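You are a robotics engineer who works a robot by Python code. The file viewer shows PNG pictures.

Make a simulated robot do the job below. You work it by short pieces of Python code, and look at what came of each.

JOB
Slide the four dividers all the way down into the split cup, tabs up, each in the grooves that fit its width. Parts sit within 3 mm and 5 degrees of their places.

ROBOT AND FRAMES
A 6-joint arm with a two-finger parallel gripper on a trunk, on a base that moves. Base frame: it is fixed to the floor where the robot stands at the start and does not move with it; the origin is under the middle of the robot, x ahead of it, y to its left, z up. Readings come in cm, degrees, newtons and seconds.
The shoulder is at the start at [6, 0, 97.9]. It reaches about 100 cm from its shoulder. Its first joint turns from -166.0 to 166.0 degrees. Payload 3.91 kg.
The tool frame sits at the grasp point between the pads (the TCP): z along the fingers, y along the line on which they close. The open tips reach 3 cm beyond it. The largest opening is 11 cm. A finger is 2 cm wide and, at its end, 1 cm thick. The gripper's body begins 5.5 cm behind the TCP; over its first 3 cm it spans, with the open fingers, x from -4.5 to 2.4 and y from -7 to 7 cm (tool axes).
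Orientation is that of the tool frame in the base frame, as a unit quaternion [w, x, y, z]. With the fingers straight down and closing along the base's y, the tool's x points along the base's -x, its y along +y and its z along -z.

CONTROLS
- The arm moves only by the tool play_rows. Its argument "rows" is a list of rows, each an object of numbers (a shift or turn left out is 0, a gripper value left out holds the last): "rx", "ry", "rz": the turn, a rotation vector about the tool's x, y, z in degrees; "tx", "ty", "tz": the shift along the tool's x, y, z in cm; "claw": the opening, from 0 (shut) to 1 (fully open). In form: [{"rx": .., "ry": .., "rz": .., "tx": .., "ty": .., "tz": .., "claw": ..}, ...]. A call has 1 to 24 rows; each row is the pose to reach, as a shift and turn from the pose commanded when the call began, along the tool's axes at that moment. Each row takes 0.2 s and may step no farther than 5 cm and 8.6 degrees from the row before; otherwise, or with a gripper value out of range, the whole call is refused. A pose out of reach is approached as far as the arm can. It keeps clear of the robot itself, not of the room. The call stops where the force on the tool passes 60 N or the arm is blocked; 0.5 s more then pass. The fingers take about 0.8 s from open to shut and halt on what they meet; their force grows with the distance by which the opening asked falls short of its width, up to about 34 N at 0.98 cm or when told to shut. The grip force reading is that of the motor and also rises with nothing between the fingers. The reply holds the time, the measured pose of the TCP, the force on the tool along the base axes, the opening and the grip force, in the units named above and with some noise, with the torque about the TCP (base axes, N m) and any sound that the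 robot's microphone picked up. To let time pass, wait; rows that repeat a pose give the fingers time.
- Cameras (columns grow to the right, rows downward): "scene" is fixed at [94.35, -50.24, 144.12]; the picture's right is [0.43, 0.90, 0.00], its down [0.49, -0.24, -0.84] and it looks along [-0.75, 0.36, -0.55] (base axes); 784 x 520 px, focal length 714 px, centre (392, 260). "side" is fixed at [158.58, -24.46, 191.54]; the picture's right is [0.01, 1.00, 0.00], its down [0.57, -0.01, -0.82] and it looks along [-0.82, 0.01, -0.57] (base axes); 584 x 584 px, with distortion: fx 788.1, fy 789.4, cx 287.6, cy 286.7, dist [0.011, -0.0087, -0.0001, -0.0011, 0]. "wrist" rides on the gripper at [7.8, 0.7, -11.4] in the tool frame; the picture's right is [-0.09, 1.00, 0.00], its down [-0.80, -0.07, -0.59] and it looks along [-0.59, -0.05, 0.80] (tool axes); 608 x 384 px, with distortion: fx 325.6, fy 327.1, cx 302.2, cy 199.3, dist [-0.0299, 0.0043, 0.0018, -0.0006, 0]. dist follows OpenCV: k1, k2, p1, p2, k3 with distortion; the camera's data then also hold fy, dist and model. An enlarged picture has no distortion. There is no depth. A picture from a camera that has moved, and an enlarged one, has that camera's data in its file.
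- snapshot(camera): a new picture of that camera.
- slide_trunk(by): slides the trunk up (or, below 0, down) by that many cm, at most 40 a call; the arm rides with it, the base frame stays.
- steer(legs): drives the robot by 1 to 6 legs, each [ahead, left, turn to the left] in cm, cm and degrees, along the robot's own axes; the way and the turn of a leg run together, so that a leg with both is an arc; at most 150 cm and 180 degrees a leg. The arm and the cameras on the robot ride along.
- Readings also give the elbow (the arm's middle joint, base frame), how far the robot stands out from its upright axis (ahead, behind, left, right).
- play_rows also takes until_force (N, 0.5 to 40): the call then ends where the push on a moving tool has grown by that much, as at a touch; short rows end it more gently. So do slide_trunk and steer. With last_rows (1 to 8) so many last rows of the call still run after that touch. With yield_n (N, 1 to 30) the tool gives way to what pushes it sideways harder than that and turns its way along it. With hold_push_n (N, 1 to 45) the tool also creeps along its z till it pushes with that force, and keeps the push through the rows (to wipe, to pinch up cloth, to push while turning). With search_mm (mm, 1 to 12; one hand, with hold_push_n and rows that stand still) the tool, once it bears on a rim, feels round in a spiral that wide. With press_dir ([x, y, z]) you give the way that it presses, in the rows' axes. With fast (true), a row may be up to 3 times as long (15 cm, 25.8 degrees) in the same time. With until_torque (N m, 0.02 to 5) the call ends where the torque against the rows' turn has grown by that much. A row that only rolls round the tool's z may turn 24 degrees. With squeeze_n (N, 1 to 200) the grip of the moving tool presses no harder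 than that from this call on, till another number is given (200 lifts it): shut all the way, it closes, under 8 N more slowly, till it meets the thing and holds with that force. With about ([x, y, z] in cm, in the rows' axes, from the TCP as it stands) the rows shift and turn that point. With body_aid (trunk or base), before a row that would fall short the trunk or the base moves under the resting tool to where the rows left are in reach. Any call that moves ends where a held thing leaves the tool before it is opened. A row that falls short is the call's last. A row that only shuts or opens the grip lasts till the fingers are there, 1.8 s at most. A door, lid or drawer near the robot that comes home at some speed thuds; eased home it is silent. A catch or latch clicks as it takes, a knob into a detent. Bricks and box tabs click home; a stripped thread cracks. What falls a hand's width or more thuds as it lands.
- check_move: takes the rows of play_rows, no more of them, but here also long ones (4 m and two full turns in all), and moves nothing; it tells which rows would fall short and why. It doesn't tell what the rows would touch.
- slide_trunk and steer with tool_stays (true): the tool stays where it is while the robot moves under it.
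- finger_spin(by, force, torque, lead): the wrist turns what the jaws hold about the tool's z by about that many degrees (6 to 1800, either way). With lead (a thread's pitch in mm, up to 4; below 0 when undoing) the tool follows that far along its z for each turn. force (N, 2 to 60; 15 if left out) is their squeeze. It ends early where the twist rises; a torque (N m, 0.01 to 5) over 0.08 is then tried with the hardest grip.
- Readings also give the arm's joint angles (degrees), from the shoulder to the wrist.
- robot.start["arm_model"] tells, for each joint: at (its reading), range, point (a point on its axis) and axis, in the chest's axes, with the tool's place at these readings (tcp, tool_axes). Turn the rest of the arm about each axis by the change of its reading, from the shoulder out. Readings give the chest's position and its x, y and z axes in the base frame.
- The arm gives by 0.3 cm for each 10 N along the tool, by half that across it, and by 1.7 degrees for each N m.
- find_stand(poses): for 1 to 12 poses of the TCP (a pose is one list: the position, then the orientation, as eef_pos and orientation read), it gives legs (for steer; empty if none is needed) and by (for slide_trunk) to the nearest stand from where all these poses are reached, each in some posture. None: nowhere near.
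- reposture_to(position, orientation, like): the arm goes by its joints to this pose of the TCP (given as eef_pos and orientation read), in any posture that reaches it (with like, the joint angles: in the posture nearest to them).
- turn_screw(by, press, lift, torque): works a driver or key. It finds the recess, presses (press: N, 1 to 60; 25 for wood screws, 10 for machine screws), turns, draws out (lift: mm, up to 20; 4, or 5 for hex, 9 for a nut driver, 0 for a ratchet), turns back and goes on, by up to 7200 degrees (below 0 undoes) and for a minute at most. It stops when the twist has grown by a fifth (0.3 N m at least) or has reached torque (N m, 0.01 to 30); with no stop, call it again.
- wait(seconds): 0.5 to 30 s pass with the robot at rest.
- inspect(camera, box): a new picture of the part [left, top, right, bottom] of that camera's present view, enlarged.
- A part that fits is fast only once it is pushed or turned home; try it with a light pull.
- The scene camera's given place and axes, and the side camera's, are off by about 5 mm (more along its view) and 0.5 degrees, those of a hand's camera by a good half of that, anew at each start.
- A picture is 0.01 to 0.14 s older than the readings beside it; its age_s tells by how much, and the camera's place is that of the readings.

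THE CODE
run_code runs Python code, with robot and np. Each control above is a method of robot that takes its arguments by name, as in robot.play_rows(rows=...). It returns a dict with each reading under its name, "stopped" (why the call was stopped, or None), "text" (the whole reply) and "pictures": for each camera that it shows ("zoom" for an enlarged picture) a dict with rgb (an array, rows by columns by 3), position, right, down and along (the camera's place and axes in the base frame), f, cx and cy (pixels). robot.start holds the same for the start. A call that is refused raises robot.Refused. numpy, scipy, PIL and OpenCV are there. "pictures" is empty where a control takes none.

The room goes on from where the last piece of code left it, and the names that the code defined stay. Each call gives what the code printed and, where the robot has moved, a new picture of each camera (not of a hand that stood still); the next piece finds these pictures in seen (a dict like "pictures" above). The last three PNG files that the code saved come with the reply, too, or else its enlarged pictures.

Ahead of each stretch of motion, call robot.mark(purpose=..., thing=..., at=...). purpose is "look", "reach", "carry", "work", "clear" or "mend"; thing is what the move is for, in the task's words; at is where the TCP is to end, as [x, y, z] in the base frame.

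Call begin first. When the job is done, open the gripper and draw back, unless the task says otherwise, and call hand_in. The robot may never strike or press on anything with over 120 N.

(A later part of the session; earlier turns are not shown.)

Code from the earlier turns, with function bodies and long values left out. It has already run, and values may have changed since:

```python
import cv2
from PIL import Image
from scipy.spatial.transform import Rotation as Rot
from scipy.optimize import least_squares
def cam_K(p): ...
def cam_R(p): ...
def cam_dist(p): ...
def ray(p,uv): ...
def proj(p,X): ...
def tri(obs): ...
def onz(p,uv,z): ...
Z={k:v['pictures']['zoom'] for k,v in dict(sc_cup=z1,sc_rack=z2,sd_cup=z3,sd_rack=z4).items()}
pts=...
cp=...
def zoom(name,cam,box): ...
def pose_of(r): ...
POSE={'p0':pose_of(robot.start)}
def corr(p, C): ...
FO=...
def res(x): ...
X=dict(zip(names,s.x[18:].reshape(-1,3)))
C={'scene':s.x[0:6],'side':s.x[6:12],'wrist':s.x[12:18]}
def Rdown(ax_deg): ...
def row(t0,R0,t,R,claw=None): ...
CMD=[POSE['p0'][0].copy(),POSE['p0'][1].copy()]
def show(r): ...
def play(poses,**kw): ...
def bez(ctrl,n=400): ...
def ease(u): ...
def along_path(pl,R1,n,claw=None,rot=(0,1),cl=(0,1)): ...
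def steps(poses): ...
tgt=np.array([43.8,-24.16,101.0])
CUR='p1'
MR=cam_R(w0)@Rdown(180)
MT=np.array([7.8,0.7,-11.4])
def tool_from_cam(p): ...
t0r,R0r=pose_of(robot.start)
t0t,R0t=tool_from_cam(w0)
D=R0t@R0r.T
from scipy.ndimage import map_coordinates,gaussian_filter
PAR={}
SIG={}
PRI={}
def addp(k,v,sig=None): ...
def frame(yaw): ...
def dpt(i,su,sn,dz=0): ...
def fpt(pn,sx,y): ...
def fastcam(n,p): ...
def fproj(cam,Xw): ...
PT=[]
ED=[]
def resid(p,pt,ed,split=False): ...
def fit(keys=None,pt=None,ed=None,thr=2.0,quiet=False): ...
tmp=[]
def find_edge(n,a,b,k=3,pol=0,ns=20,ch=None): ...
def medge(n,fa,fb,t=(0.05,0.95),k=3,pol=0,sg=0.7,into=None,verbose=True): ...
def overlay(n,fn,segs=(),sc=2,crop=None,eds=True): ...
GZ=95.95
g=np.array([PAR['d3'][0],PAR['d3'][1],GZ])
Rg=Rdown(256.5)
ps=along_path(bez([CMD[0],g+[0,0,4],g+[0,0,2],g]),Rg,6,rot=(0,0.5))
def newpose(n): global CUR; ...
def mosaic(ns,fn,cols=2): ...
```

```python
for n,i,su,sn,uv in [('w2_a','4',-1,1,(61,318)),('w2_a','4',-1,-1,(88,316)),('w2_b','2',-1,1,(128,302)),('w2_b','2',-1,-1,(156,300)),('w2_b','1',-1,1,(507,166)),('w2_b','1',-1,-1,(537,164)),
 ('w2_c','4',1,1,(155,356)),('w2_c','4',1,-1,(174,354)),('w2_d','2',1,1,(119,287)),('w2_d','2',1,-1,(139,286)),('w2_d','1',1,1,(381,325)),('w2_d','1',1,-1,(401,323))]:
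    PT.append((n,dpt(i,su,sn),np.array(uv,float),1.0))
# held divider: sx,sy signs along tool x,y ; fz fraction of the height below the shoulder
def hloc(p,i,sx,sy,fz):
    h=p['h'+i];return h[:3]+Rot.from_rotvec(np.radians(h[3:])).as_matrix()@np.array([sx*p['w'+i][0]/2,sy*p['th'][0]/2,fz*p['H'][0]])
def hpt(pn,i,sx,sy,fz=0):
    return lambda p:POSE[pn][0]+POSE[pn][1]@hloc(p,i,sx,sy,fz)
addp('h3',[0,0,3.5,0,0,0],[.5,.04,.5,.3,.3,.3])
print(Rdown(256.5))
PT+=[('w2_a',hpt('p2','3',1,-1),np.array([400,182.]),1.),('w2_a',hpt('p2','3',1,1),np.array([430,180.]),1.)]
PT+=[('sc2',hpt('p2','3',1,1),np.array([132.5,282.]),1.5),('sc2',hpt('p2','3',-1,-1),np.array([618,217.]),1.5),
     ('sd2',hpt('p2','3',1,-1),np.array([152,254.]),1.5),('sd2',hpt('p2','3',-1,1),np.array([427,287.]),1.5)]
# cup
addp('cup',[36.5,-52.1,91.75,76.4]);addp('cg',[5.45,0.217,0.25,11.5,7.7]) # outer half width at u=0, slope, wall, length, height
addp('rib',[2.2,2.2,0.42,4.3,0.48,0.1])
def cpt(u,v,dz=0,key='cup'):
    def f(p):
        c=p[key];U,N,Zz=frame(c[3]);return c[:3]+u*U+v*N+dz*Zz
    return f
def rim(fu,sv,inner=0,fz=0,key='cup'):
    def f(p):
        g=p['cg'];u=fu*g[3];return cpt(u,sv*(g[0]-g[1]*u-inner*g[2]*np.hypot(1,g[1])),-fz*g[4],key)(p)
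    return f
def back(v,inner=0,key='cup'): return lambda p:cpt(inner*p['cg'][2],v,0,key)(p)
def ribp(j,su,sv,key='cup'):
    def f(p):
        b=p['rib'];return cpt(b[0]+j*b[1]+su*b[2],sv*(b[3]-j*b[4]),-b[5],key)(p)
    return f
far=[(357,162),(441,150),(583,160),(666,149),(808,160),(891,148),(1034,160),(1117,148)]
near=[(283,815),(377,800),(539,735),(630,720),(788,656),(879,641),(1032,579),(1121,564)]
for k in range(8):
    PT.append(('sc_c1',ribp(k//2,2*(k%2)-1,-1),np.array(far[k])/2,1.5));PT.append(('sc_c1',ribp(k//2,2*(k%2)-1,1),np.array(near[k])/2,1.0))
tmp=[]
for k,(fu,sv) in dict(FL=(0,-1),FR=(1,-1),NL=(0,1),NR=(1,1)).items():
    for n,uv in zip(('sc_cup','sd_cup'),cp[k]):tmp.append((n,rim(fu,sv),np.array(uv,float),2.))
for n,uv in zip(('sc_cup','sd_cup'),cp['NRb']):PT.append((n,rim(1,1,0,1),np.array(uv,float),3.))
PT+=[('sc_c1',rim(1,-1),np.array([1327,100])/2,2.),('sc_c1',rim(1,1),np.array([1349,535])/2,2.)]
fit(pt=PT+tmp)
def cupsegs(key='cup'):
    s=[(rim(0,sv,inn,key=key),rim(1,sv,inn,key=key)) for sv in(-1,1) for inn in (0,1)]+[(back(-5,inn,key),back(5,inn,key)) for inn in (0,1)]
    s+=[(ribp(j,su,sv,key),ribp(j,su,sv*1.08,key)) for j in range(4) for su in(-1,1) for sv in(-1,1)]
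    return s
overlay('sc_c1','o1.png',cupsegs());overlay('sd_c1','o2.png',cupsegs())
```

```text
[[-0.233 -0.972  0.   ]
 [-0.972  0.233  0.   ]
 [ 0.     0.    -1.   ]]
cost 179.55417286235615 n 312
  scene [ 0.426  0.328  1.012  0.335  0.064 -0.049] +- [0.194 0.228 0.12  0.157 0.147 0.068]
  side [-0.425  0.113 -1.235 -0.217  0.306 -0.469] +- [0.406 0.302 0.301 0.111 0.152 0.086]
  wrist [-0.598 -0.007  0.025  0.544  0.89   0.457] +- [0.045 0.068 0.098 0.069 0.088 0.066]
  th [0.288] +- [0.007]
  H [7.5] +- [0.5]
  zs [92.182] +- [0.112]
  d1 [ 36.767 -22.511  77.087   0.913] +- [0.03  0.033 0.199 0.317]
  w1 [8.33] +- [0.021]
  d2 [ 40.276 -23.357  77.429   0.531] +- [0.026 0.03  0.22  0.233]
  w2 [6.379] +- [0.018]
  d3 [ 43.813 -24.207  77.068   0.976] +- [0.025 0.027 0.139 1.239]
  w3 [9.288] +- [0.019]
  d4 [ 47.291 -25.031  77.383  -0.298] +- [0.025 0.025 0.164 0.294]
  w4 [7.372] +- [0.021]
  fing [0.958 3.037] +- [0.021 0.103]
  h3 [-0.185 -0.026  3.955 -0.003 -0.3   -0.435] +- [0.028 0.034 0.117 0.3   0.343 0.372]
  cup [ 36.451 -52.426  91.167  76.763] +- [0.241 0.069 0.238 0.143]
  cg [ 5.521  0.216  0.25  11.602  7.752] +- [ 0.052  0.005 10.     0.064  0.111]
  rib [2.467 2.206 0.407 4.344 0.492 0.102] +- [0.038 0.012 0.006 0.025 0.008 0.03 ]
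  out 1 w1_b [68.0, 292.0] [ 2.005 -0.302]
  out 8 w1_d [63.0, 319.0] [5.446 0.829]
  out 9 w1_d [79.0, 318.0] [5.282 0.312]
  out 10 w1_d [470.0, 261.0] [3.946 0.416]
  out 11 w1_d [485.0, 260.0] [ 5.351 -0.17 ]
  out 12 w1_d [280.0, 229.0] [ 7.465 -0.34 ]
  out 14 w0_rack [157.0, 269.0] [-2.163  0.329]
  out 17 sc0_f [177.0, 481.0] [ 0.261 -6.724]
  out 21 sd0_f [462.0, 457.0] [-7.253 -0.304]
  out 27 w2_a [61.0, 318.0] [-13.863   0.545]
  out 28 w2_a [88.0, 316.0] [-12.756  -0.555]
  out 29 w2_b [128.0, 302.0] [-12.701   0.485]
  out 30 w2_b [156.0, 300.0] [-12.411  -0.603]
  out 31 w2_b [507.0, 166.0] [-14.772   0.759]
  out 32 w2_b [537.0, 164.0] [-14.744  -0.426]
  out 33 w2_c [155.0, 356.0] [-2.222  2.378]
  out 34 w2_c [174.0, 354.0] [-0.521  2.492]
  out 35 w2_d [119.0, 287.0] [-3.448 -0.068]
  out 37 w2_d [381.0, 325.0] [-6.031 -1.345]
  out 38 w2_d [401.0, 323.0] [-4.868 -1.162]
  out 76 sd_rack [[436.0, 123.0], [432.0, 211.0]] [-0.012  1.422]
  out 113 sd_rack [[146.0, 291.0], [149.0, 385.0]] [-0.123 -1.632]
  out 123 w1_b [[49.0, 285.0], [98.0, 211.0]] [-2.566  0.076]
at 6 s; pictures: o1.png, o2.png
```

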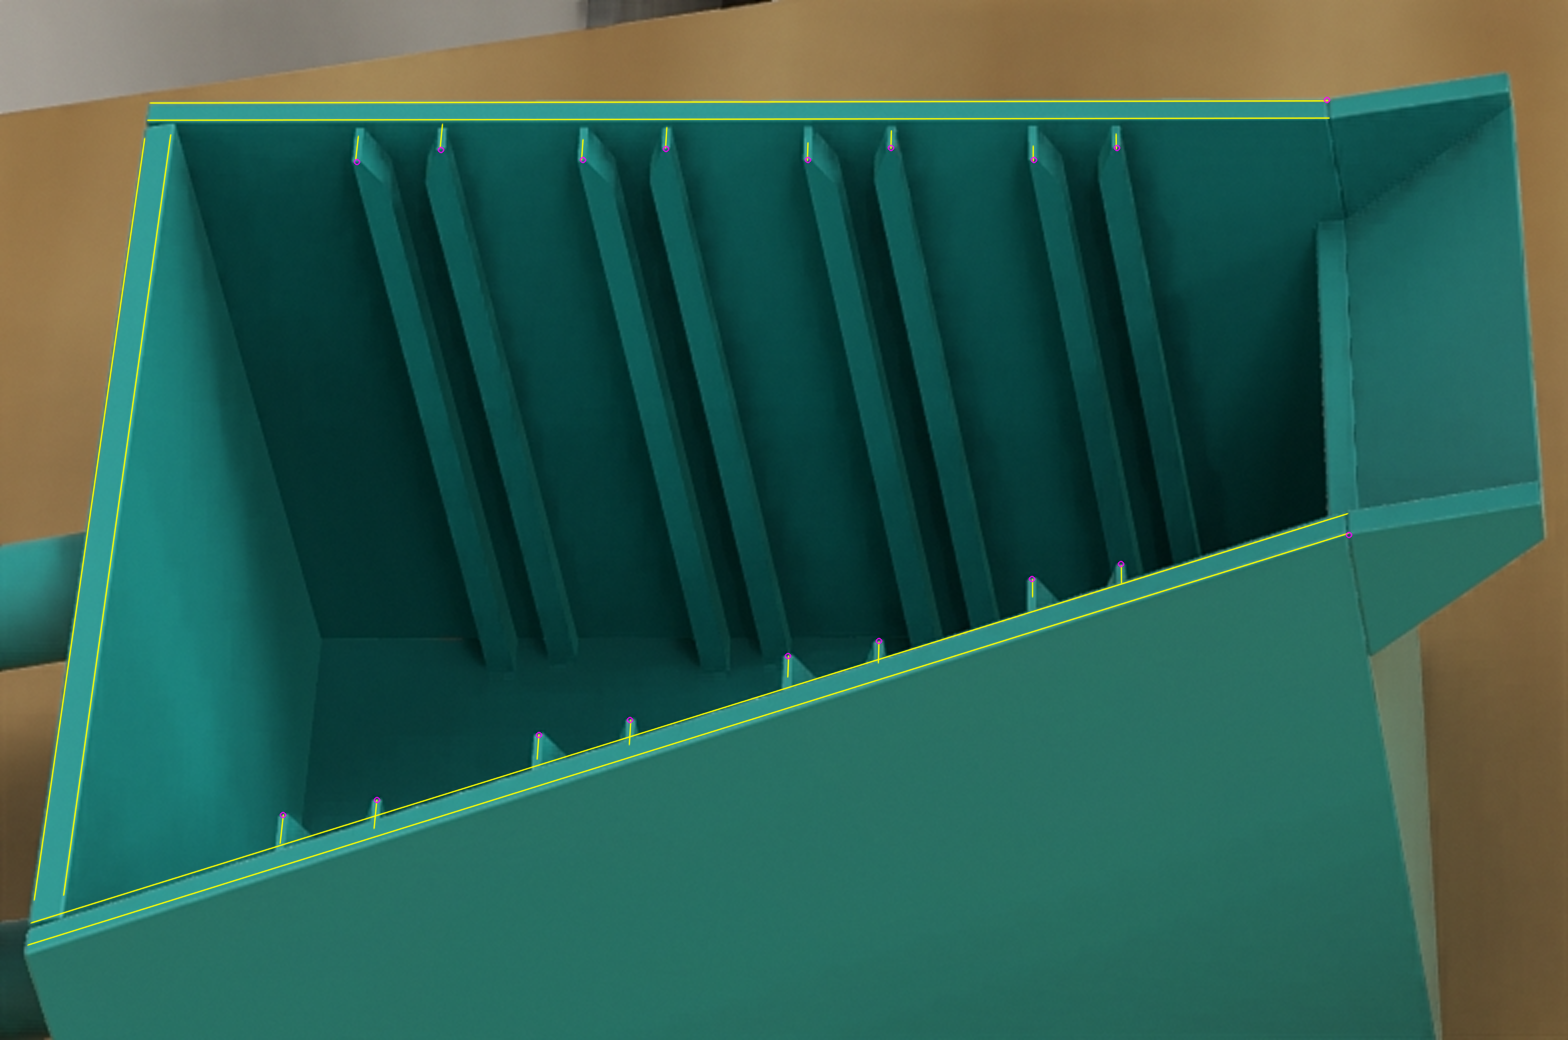

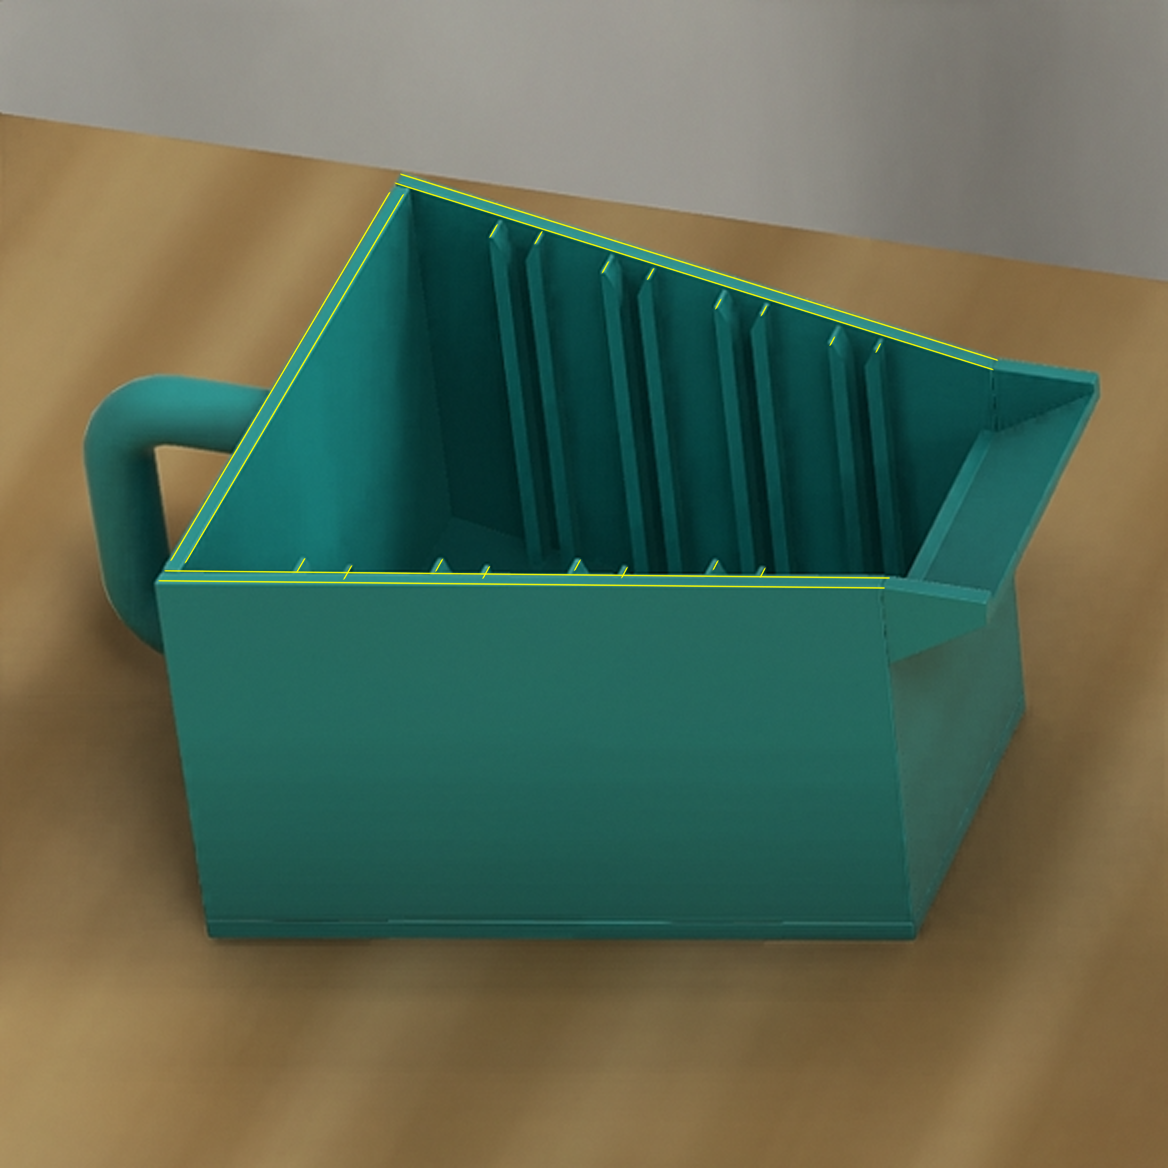

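```python
def tpose(p,pn):
    t,R=POSE[pn];e=p['e'+pn];return t+e[:3],Rot.from_rotvec(np.radians(e[3:])).as_matrix()@R
for pn in POSE: addp('e'+pn,np.zeros(6),[.08]*3+[.12]*3)
def fastcam(n,p):
    q=Z[n]
    if '_R' not in q:q['_R']=cam_R(q)
    c=p[q['cam']];Rm=q['_R'];o=np.array(q['position'])
    if q['cam']=='wrist':
        t,R=tpose(p,q['pose']);o=t+R@MT;Rm=MR@R.T
    return o+Rm.T@c[:3],Rot.from_rotvec(np.radians(c[3:])).as_matrix().T@Rm,q['f'],np.array([q['cx'],q['cy']])
def tpt(pn,loc):
    def f(p):
        t,R=tpose(p,pn);return t+R@loc(p)
    return f
def fpt(pn,sx,y): return tpt(pn,lambda p:np.array([sx*p['fing'][0],y,p['fing'][1]]))
def hpt(pn,i,sx,sy,fz=0): return tpt(pn,lambda p:hloc(p,i,sx,sy,fz))
for k,(v,n,uv) in enumerate(FO):
    assert PT[17+k][0]==n;PT[17+k]=(n,fpt('p0',v[0],v[1]),np.array(uv,float),3.0)
for k,(n,sx,sy) in enumerate([('w2_a',1,-1),('w2_a',1,1),('sc2',1,1),('sc2',-1,-1),('sd2',1,-1),('sd2',-1,1)]):
    o=PT[39+k];assert o[0]==n;PT[39+k]=(n,hpt('p2','3',sx,sy),o[2],o[3])
def fit(keys=None,pt=None,ed=None,thr=2.0,quiet=False):
    keys=list(PAR) if keys is None else keys;pt=PT if pt is None else pt;ed=ED if ed is None else ed
    idx=np.cumsum([0]+[len(PAR[k]) for k in keys])
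    def un(x):
        p=dict(PAR);p.update({k:x[a:b] for k,a,b in zip(keys,idx,idx[1:])});return p
    def F(x):
        p=un(x);r=np.concatenate(resid(p,pt,ed));r=r/(1+(r/2)**2)**0.25
        return np.concatenate([r]+[(p[k]-PRI[k])/SIG[k] for k in keys])
    s=least_squares(F,np.concatenate([PAR[k] for k in keys]),x_scale='jac',max_nfev=15,ftol=1e-4)
    PAR.update({k:v.copy() for k,v in un(s.x).items()});cov=np.linalg.pinv(s.jac.T@s.jac);sd_=np.sqrt(np.diag(cov))
    global unc
    def unc(f):
        f0=f(un(s.x));J=np.array([(f(un(s.x+1e-4*e))-f0)/1e-4 for e in np.eye(len(s.x))]).T
        return f0,np.sqrt(np.diag(J@cov@J.T))
    print('cost',s.cost,'n',len(s.fun))
    if not quiet:
        for k,a,b in zip(keys,idx,idx[1:]):print(' ',k,PAR[k],'+-',sd_[a:b])
    for j,(o,r) in enumerate(zip(pt+ed,resid(PAR,pt,ed))):
        if np.abs(r).max()>thr:print('  out',j,o[0],np.round(o[-2],0).tolist(),r*o[-1])
for n in ('sc_c1','sd_c1'):
    for sv in (-1,1):
        for inn in (0,1):medge(n,rim(0,sv,inn),rim(1,sv,inn),k=4 if n=='sc_c1' else 2.5)
    for inn in (0,1):medge(n,back(-5,inn),back(5,inn),k=3)
for n in Z:
    if Z[n]['cam']=='wrist':print(n,Z[n]['position'])
fit()
print(tpose(PAR,'p1')[0],tpose(PAR,'p2')[0],CMD[0])
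```

```text
w0_rack [ 42.39   4.72 124.86]
w0_fl [ 42.39   4.72 124.86]
w0_fr [ 42.39   4.72 124.86]
w1_a [ 41.21 -31.52 112.42]
w1_b [ 41.21 -31.52 112.42]
w1_c [ 41.21 -31.52 112.42]
w1_d [ 41.21 -31.52 112.42]
w2_a [ 41.14 -31.73 107.47]
w2_b [ 41.14 -31.73 107.47]
w2_c [ 41.14 -31.73 107.47]
w2_d [ 41.14 -31.73 107.47]
cost 31.81838777507709 n 338
  scene [ 0.315 -0.156  1.359  0.129  0.171  0.392] +- [0.161 0.181 0.185 0.119 0.121 0.078]
  side [ 0.243  0.081 -0.14  -0.172  0.077  0.009] +- [0.313 0.256 0.362 0.092 0.121 0.093]
  wrist [-0.34  -0.103 -0.099  0.104  0.186  0.253] +- [0.048 0.075 0.089 0.159 0.138 0.105]
  th [0.283] +- [0.004]
  H [7.5] +- [0.5]
  zs [92.505] +- [0.118]
  d1 [ 36.788 -22.595  76.531  -0.462] +- [0.06  0.057 0.144 0.447]
  w1 [8.238] +- [0.024]
  d2 [ 40.261 -23.434  76.4    -0.227] +- [0.056 0.056 0.152 0.263]
  w2 [6.319] +- [0.019]
  d3 [ 43.741 -24.265  76.351   0.209] +- [0.054 0.055 0.147 1.012]
  w3 [9.22] +- [0.026]
  d4 [ 47.211 -25.101  76.3    -0.206] +- [0.054 0.055 0.159 0.272]
  w4 [7.295] +- [0.021]
  fing [0.961 2.988] +- [0.019 0.093]
  h3 [-0.069  0.012  3.644 -0.007 -0.171 -0.062] +- [0.033 0.024 0.111 0.3   0.232 0.229]
  cup [ 36.302 -52.301  91.642  76.347] +- [0.194 0.107 0.203 0.133]
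  cg [ 5.54   0.22   0.291 11.546  7.699] +- [0.025 0.001 0.008 0.058 0.103]
  rib [2.479 2.193 0.404 4.295 0.482 0.081] +- [0.017 0.011 0.006 0.023 0.007 0.011]
  ep0 [ 0.031 -0.038 -0.107  0.024  0.015 -0.041] +- [0.064 0.072 0.061 0.099 0.111 0.101]
  ep1 [-0.118  0.021  0.029  0.073  0.014  0.06 ] +- [0.052 0.055 0.052 0.103 0.11  0.082]
  ep2 [ 0.09  -0.001  0.081 -0.03   0.003  0.004] +- [0.052 0.055 0.052 0.099 0.104 0.083]
[ 43.587 -24.077 101.049] [ 43.778 -24.335  96.145] [ 43.84  -24.304  95.95 ]
at 6 s; pictures: none, as the robot has not moved
```

```python
POSE['p1']=(t0t+D@(tgt-t0r),D@Rdown(256.3));POSE['p2']=(CMD[0].copy(),CMD[1].copy())
for pn in POSE: addp('e'+pn,np.zeros(6),[.05]*3+[.12]*3)
def newpose(n):
    global CUR
    CUR=n;POSE[n]=(CMD[0].copy(),CMD[1].copy());addp('e'+n,np.zeros(6),[.05]*3+[.12]*3);t,R=tool_from_cam(seen['wrist'])
    print(n,CMD[0],'cam reading vs cmd',t-CMD[0],np.degrees(Rot.from_matrix(CMD[1].T@R).as_rotvec()))
fit()
def groove(j,p=None,key='cup'):
    p=PAR if p is None else p;b=p['rib'];return cpt(b[0]+j*b[1],0,0,key)(p)
g0=groove(0);print(g0)
hov=np.array([g0[0],g0[1],g0[2]+3.6+7.5+1.6])
def carry_path(a,b):
    up=a+[0,0,3.5]
    return np.vstack([np.linspace(a,up,30)[:-1],bez([up,up+[0,0,7],up+[0,0,10.5],(a+b)/2*[1,1,0]+[0,0,a[2]+15],b+[0,0,5],b])])
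pl=carry_path(CMD[0],hov)
ps=along_path(pl,Rdown(PAR['cup'][3]+90),22,rot=(0.27,0.95))
print(steps(ps))
for p in ps:print(p[0],round(np.degrees(np.arctan2(p[1][1,0],p[1][0,0]))%360,1))
```

```text
cost 35.61814190269099 n 338
  scene [ 0.427 -0.146  1.257  0.101  0.091  0.293] +- [0.154 0.179 0.148 0.119 0.116 0.072]
  side [ 0.408  0.053 -0.314 -0.199  0.009 -0.09 ] +- [0.306 0.253 0.291 0.091 0.117 0.088]
  wrist [-0.361 -0.106 -0.147  0.072  0.273  0.263] +- [0.047 0.075 0.09  0.156 0.131 0.099]
  th [0.283] +- [0.004]
  H [7.5] +- [0.5]
  zs [92.454] +- [0.109]
  d1 [ 36.822 -22.594  76.731  -0.645] +- [0.045 0.043 0.134 0.438]
  w1 [8.253] +- [0.021]
  d2 [ 40.302 -23.428  76.584  -0.284] +- [0.041 0.041 0.144 0.258]
  w2 [6.329] +- [0.017]
  d3 [ 43.785 -24.252  76.503   0.164] +- [0.039 0.041 0.138 1.015]
  w3 [9.231] +- [0.021]
  d4 [ 47.258 -25.083  76.46   -0.133] +- [0.04  0.041 0.154 0.267]
  w4 [7.299] +- [0.018]
  fing [0.966 2.992] +- [0.02  0.093]
  h3 [-0.049  0.014  3.594 -0.007 -0.157 -0.051] +- [0.031 0.025 0.109 0.3   0.232 0.229]
  cup [ 36.354 -52.345  91.539  76.479] +- [0.186 0.084 0.197 0.125]
  cg [ 5.548  0.22   0.292 11.57   7.715] +- [0.023 0.001 0.008 0.055 0.102]
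  rib [2.483 2.198 0.405 4.303 0.484 0.081] +- [0.016 0.011 0.006 0.021 0.007 0.011]
  ep0 [ 0.032 -0.008 -0.079  0.071 -0.014 -0.023] +- [0.045 0.048 0.043 0.097 0.11  0.099]
  ep1 [-0.033  0.003 -0.021  0.065  0.011  0.089] +- [0.035 0.036 0.035 0.102 0.108 0.082]
  ep2 [ 0.002 -0.004  0.101 -0.052 -0.015 -0.032] +- [0.035 0.036 0.035 0.098 0.103 0.083]
[ 36.935 -49.931  91.539]
(np.float64(1.963004304101121), np.float64(6.8138494075933975))
[ 43.84  -24.304  96.511] 256.5
[ 43.84  -24.304  97.633] 256.5
[ 43.84  -24.304  99.315] 256.5
[ 43.835 -24.324 101.278] 256.5
[ 43.785 -24.511 103.23 ] 256.5
[ 43.622 -25.113 105.084] 256.5
[ 43.306 -26.286 106.612] 253.3
[ 42.88  -27.867 107.684] 246.5
[ 42.404 -29.634 108.39 ] 239.7
[ 41.908 -31.476 108.846] 232.9
[ 41.402 -33.352 109.125] 226.1
[ 40.893 -35.242 109.267] 219.2
[ 40.382 -37.137 109.295] 212.4
[ 39.872 -39.031 109.218] 205.6
[ 39.363 -40.919 109.039] 198.8
[ 38.858 -42.793 108.749] 192.0
[ 38.359 -44.644 108.328] 185.2
[ 37.873 -46.45  107.734] 178.4
[ 37.414 -48.152 106.878] 171.5
[ 37.083 -49.379 105.787] 166.5
[ 36.952 -49.865 104.794] 166.5
[ 36.935 -49.931 104.239] 166.5
at 6 s; pictures: none, as the robot has not moved
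```

```python
ps=along_path(pl,Rdown(PAR['cup'][3]+90),19,rot=(0.27,0.95));print(steps(ps))
robot.mark(purpose='carry',thing='widest divider',at=[float(g0[0]),float(g0[1]),95.2])
r=play(ps)
```

```text
(np.float64(2.321228926412995), np.float64(8.05811756028436))
stopped: None | pos [ 36.94 -50.13 104.46] xdir 166.67 z [ 0.     0.002 -1.   ] F [-0.2, -0.1, -0.9] T [-0.05, -0.01, -0.02] open 0.17 gf 34.2 t 10.2
  cmd [ 36.935 -49.931 104.239] joints [51.9, 39.1, 0.0, 58.0, 0.1, 82.9, -38.5] chest [0.09, -0.22, 97.94]
at 10 s; pictures: scene, wrist, side
```

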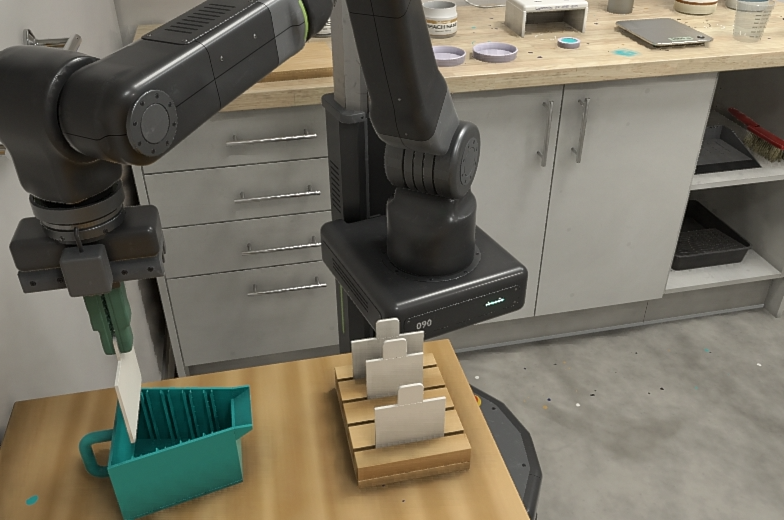

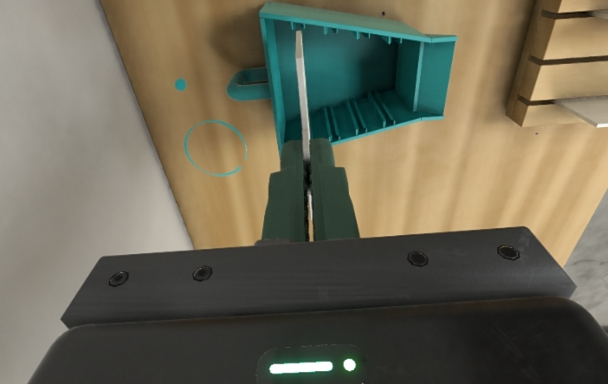

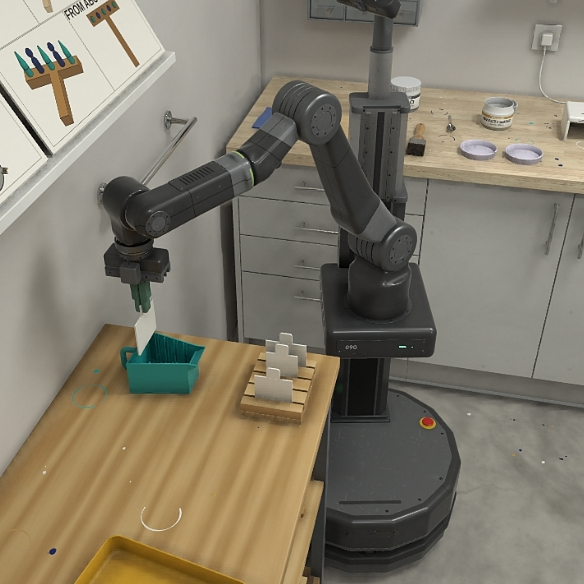

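```python
newpose('p3')
zoom('w3_a','wrist',[250,0,370,76]);zoom('w3_b','wrist',[345,5,465,81]);zoom('w3_c','wrist',[315,85,435,161]);zoom('w3_d','wrist',[245,70,365,146])
zoom('sc3','scene',[60,335,240,470]);zoom('sd3','side',[110,290,210,390])
def hsegs(pn,i):
    s=[]
    for sx in(-1,1):
        for sy in(-1,1):s.append((hpt(pn,i,sx,sy,0),hpt(pn,i,sx,sy,1)))
    for sy in(-1,1):
        for fz in(0,1):s.append((hpt(pn,i,-1,sy,fz),hpt(pn,i,1,sy,fz)))
    return s
mosaic(['w3_a','w3_b','w3_d','w3_c'],'o1.png');overlay('sc3','o2.png',sc=3,crop=(150,0,450,520));overlay('sd3','o3.png',sc=3,crop=(80,60,380,480))
for n in ('w3_a','sc3','sd3'):
    for sx in(-1,1):
        for fz in(0,1):print(n,sx,fz,[fproj(fastcam(n,PAR),hpt('p3','3',sx,sy,fz)(PAR)) for sy in(-1,1)])
```

```text
p3 [ 36.935 -49.931 104.239] cam reading vs cmd [ 0.091 -0.164  0.112] [-0.129  0.055 -0.012]
w3_a -1 0 [array([ 307.855, 1095.412]), array([ 330.925, 1093.743])]
w3_a -1 1 [array([294.612, 794.122]), array([312.237, 792.69 ])]
w3_a 1 0 [array([232.115, 297.   ]), array([263.976, 293.937])]
w3_a 1 1 [array([237.959, 153.408]), array([260.29 , 151.167])]
sc3 -1 0 [array([252.39 , 194.185]), array([265.5  , 192.289])]
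sc3 -1 1 [array([319.69, 426.42]), array([331.942, 424.463])]
sc3 1 0 [array([290.625, -51.576]), array([302.283, -53.089])]
sc3 1 1 [array([348.896, 170.375]), array([359.87 , 168.794])]
sd3 -1 0 [array([139.455, 208.564]), array([147.747, 209.761])]
sd3 -1 1 [array([164.314, 388.363]), array([172.38 , 389.586])]
sd3 1 0 [array([242.219,  45.085]), array([250.15 ,  46.171])]
sd3 1 1 [array([263.169, 220.953]), array([270.893, 222.066])]
at 10 s; pictures: o1.png, o2.png, o3.png
```

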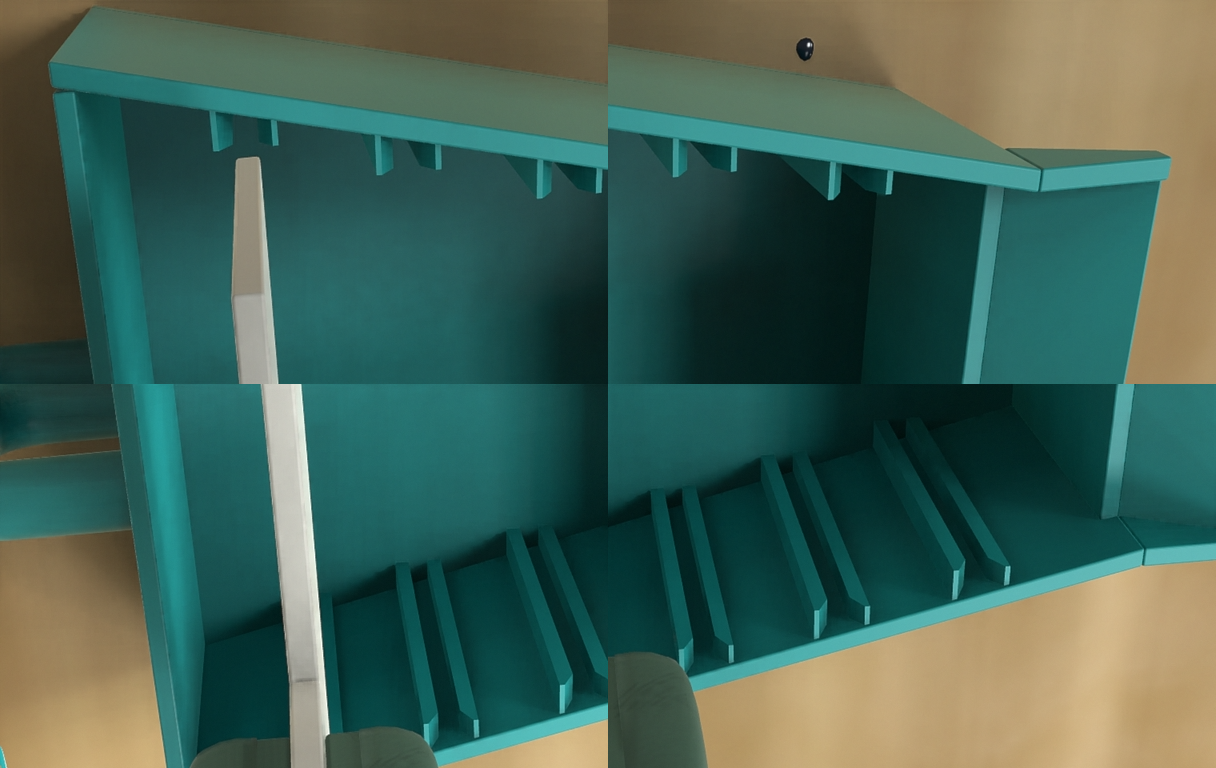

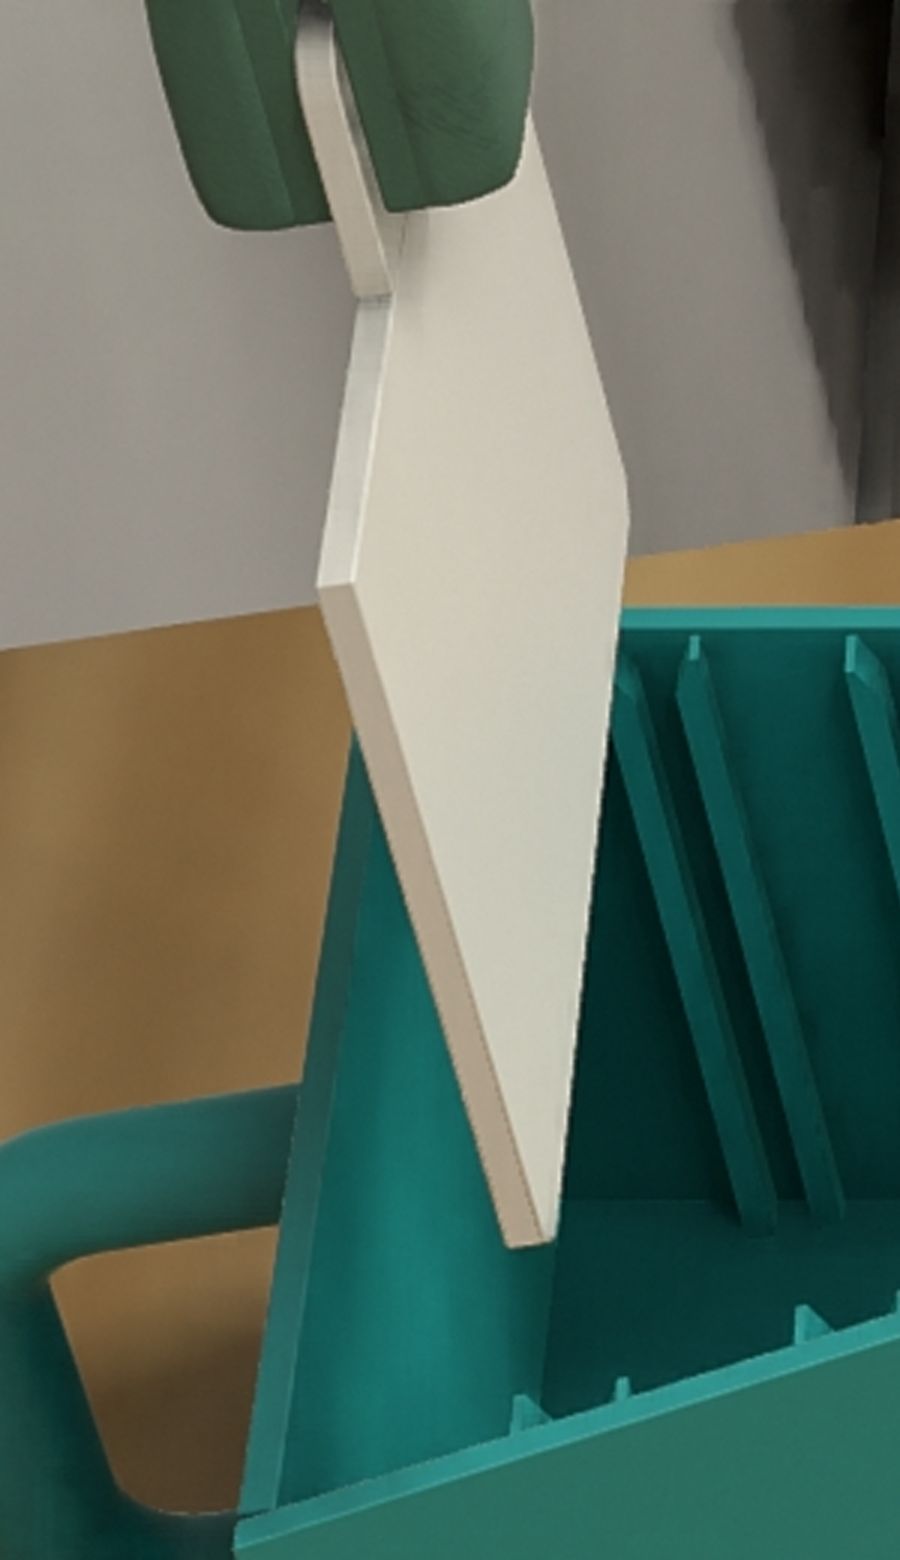

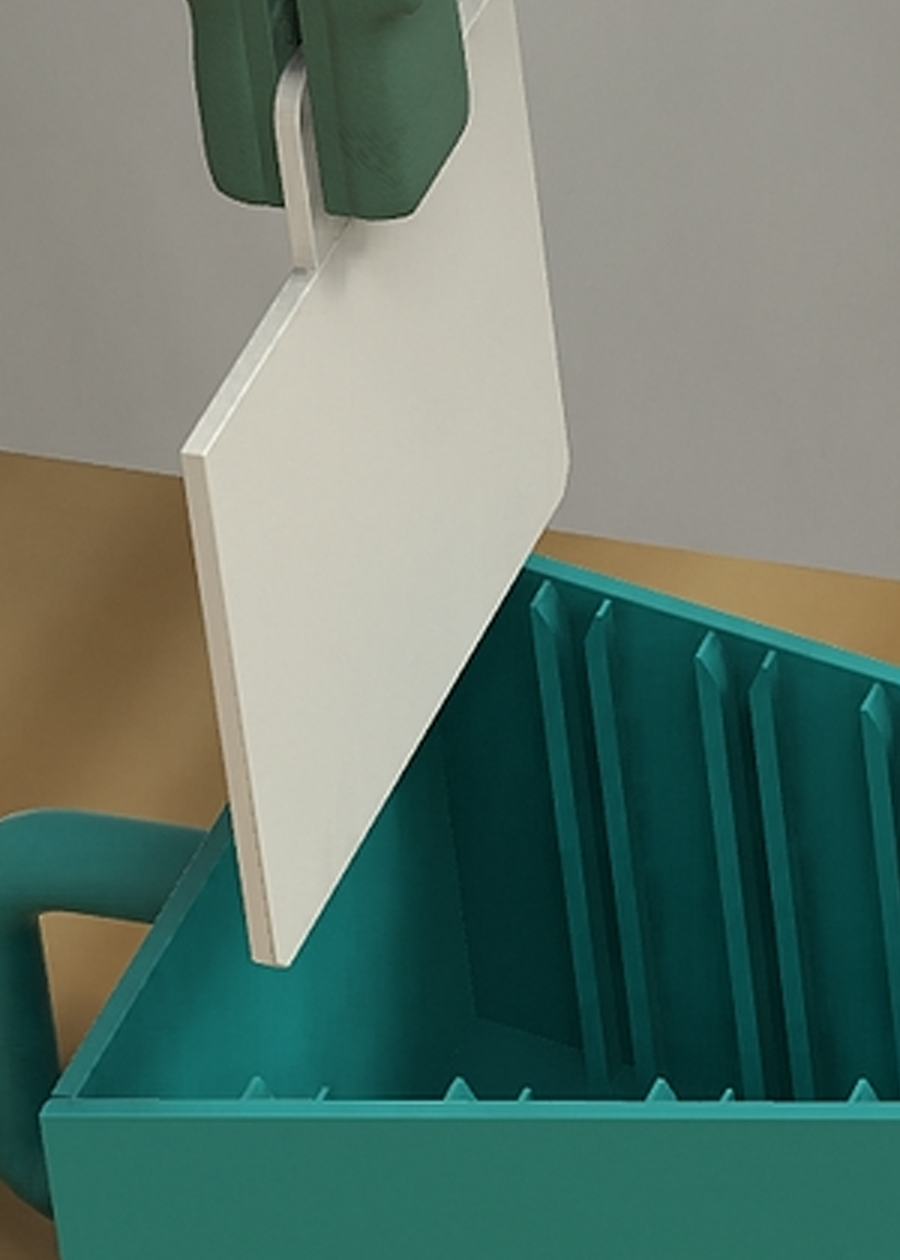

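```python
for n,sx,sy,fz,uv in [('sc3',-1,-1,0,(256,195.3)),('sc3',-1,1,0,(268,194.3)),('sc3',-1,-1,1,(318.7,415.7)),('sc3',-1,1,1,(330.7,414)),
 ('sd3',-1,-1,0,(140.7,211.7)),('sd3',-1,1,0,(148.3,212.3)),('sd3',-1,-1,1,(163.7,380)),('sd3',-1,1,1,(171.3,381)),
 ('w3_a',1,-1,0,(232,297)),('w3_a',1,1,0,(263,294)),('w3_a',1,-1,1,(236,158)),('w3_a',1,1,1,(258,156))]:
    PT.append((n,hpt('p3','3',sx,sy,fz),np.array(uv,float),1.))
for n,j,su,sv,uv in [('w3_a',0,-1,-1,(216,151)),('w3_a',0,1,-1,(275,145)),('w3_a',1,-1,-1,(380,175)),('w3_a',1,1,-1,(438,169)),('w3_a',2,-1,-1,(540,198)),('w3_a',2,1,-1,(598,192)),
 ('w3_b',3,-1,-1,(223,200)),('w3_b',3,1,-1,(281,194)),('w3_c',1,1,1,(123,262)),('w3_c',2,-1,1,(209,228)),('w3_c',2,1,1,(259,223)),('w3_c',3,-1,1,(348,187)),('w3_c',3,1,1,(399,182)),('w3_d',1,-1,1,(426,340))]:
    PT.append((n,ribp(j,su,sv),np.array(uv,float),1.))
SIG['h3'][3:]=0.7
fit(quiet=True)
for n,sv,t in (('w3_a',-1,(0.03,0.62)),('w3_b',-1,(0.52,0.95)),('w3_c',1,(0.45,0.95))):
    for inn in(0,1):medge(n,rim(0,sv,inn),rim(1,sv,inn),t=t,k=4)
addp('ch',0.3,0.3)
def hbot(pn,i,sx,sy): return tpt(pn,lambda p:hloc(p,i,sx,sy,1+p['ch'][0]/p['H'][0]))
for n in('sc3','sd3'):
    medge(n,hpt('p3','3',1,1,0.5),hpt('p3','3',1,1,1),k=4)
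    medge(n,hpt('p3','3',-1,-1,0),hpt('p3','3',-1,-1,1),k=3)
    medge(n,hbot('p3','3',-0.85,1),hbot('p3','3',0.8,1),k=4)
fit()
def rel(pn,i,j,key='cup'):
    def f(p):
        U,N,Zz=frame(p[key][3]);M=np.array([U,N,Zz]);g=groove(j,p,key)
        return np.concatenate([M@(hbot(pn,i,sx,0)(p)-g) for sx in(1,0,-1)]+[M@(hpt(pn,i,0,0,0)(p)-g)])
    return f
v,e=unc(rel('p3','3',0));print(v.reshape(-1,3));print(e.reshape(-1,3))
g=PAR['cg'];print('inner widths',[2*(g[0]-g[1]*(PAR['rib'][0]+j*PAR['rib'][1]+0.15)-g[2]*np.hypot(1,g[1])) for j in range(4)])
overlay('w3_a','o1.png',cupsegs()+hsegs('p3','3'));overlay('sc3','o2.png',cupsegs()+hsegs('p3','3'))
```

```text
cost 43.85585377813324 n 396
cost 48.91373152634452 n 421
  scene [ 0.319 -0.074  1.222  0.172  0.162  0.335] +- [0.132 0.133 0.11  0.079 0.097 0.061]
  side [ 0.252  0.056 -0.371 -0.189  0.072 -0.047] +- [0.26  0.216 0.22  0.077 0.098 0.068]
  wrist [-0.376 -0.087 -0.169  0.128  0.351  0.295] +- [0.039 0.068 0.088 0.121 0.103 0.088]
  th [0.282] +- [0.004]
  H [7.078] +- [0.032]
  zs [92.449] +- [0.107]
  d1 [ 36.778 -22.589  76.688  -0.455] +- [0.038 0.034 0.119 0.383]
  w1 [8.265] +- [0.018]
  d2 [ 40.263 -23.428  76.552  -0.144] +- [0.035 0.033 0.13  0.229]
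  w2 [6.336] +- [0.015]
  d3 [ 43.751 -24.257  76.469   0.304] +- [0.035 0.033 0.123 1.005]
  w3 [9.24] +- [0.018]
  d4 [ 47.226 -25.092  76.432  -0.078] +- [0.036 0.034 0.136 0.257]
  w4 [7.304] +- [0.016]
  fing [0.967 2.992] +- [0.02  0.093]
  h3 [-0.044  0.017  3.592  0.09  -0.013 -0.015] +- [0.028 0.02  0.105 0.109 0.127 0.12 ]
  cup [ 36.317 -52.349  91.565  76.405] +- [0.055 0.049 0.118 0.099]
  cg [ 5.548  0.22   0.279 11.559  7.72 ] +- [0.012 0.001 0.005 0.033 0.099]
  rib [2.479 2.194 0.402 4.312 0.483 0.08 ] +- [0.011 0.005 0.003 0.01  0.003 0.009]
  ep0 [ 0.04  -0.006 -0.069  0.015  0.006 -0.063] +- [0.044 0.046 0.042 0.091 0.108 0.097]
  ep1 [-0.046  0.001 -0.025  0.07   0.024  0.046] +- [0.032 0.032 0.032 0.101 0.106 0.076]
  ep2 [-0.022 -0.01   0.094 -0.044 -0.023 -0.07 ] +- [0.031 0.031 0.031 0.097 0.101 0.076]
  ep3 [ 0.029  0.008  0.001  0.089 -0.001  0.109] +- [0.045 0.042 0.04  0.092 0.112 0.08 ]
  ch [0.321] +- [0.04]
[[ 0.038 -4.52   1.685]
 [ 0.054  0.1    1.684]
 [ 0.07   4.72   1.684]
 [ 0.054  0.101  9.083]]
[[0.01  0.012 0.038]
 [0.009 0.011 0.036]
 [0.012 0.015 0.038]
 [0.014 0.018 0.035]]
inner widths [np.float64(9.364318685265346), np.float64(8.397430193386208), np.float64(7.430541701507073), np.float64(6.463653209627936)]
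at 10 s; pictures: o1.png, o2.png
```

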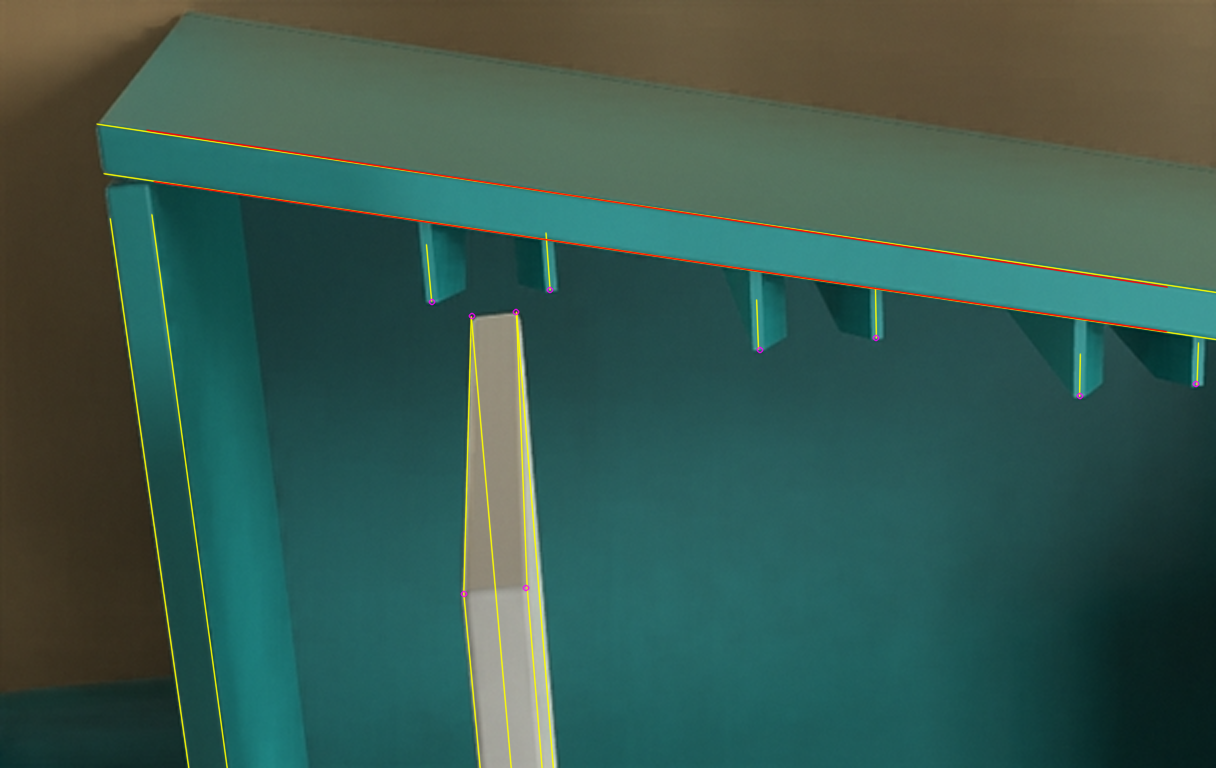

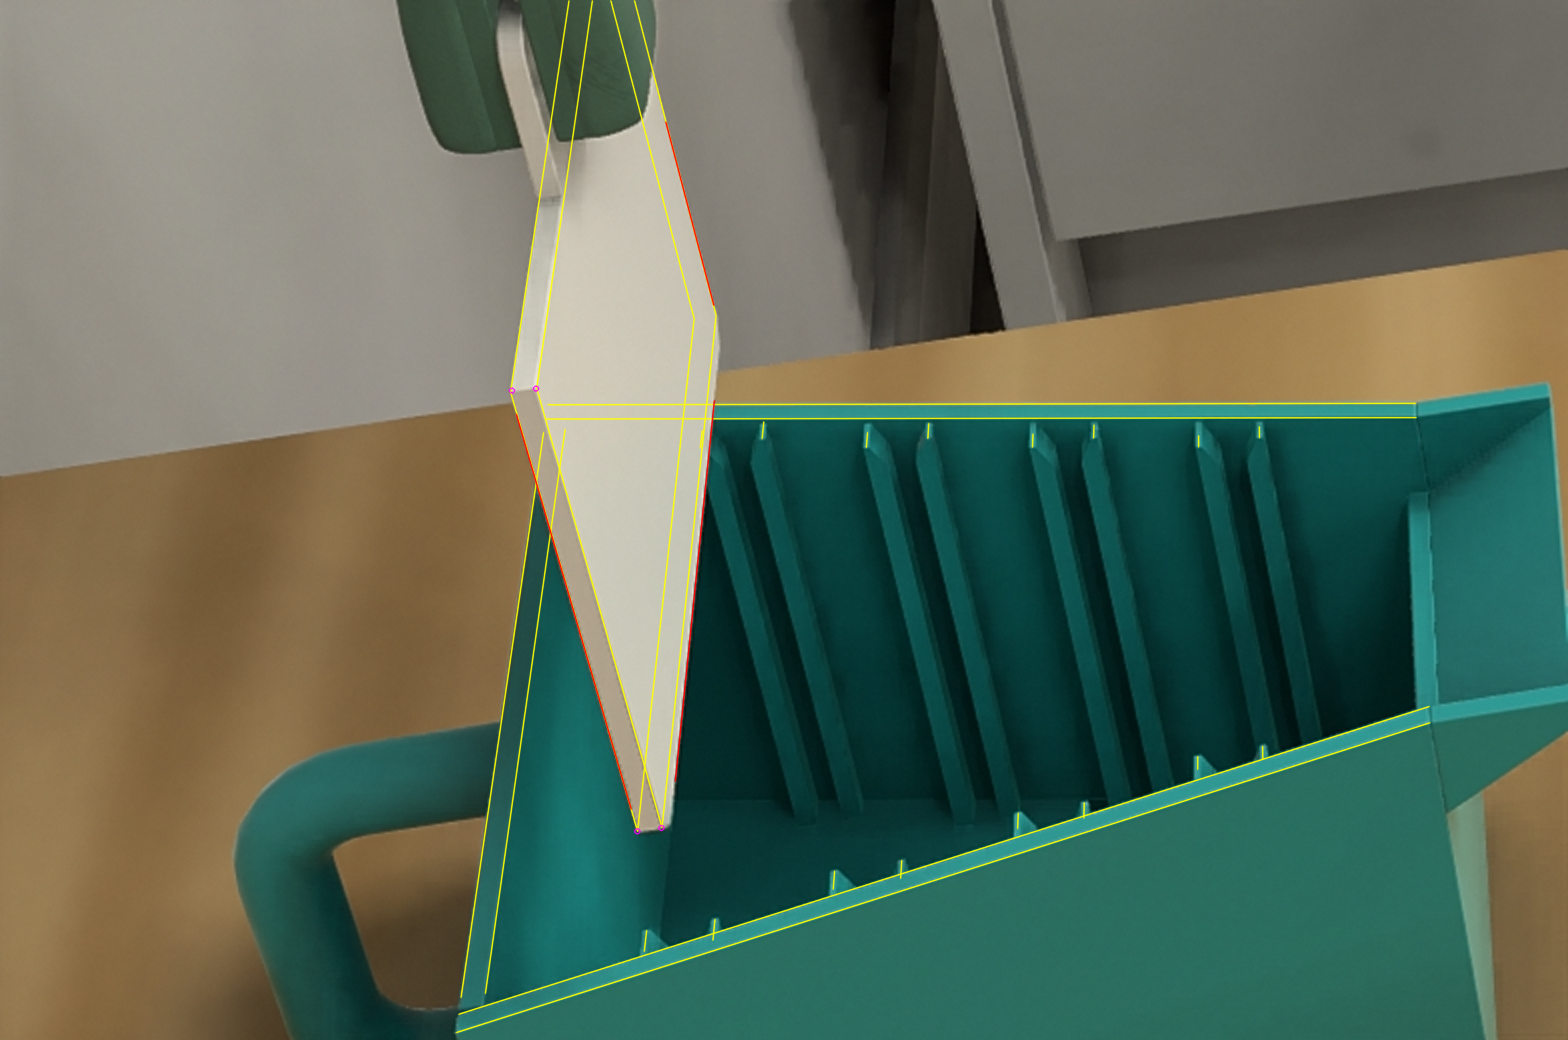

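```python
def insert_plan(pn,i,j,key='cup',extra=0.2):
    v=rel(pn,i,j,key)(PAR).reshape(-1,3);U,N,Zz=frame(PAR[key][3])
    dyaw=-np.degrees((v[2,0]-v[0,0])/(v[2,1]-v[0,1]))
    off=(v[1]+v[3])/2
    R1=Rot.from_euler('z',dyaw,degrees=True).as_matrix()@CMD[1]
    depth=v[3,2]+extra
    ds=np.r_[0.3,np.linspace(0.8,depth-0.9,15),depth-0.55,depth-0.3,depth-0.12,depth]
    ps=[(CMD[0]-min(1,d/0.8)*(off[0]*U+off[1]*N)-d*Zz,R1) for d in ds]
    print('off',off,'dyaw',dyaw,'depth',depth);return ps
ps=insert_plan('p3','3',0)
robot.mark(purpose='work',thing='widest divider',at=ps[-1][0].tolist())
r=play(ps,until_force=6)
```

```text
off [0.054 0.1   5.384] dyaw -0.19784308127979208 depth 9.282903141523956
stopped: None | pos [ 36.83 -50.09  95.36] xdir 166.67 z [-0.002  0.004 -1.   ] F [-0.9, 1.1, 4.6] T [0.1, 0.04, -0.02] open 0.17 gf 33.9 t 14.7
  cmd [ 36.824 -49.96   94.956] joints [52.0, 43.6, 0.0, 65.7, 0.1, 70.8, -38.6] chest [0.07, -0.2, 97.95]
at 15 s; pictures: scene, wrist, side
```

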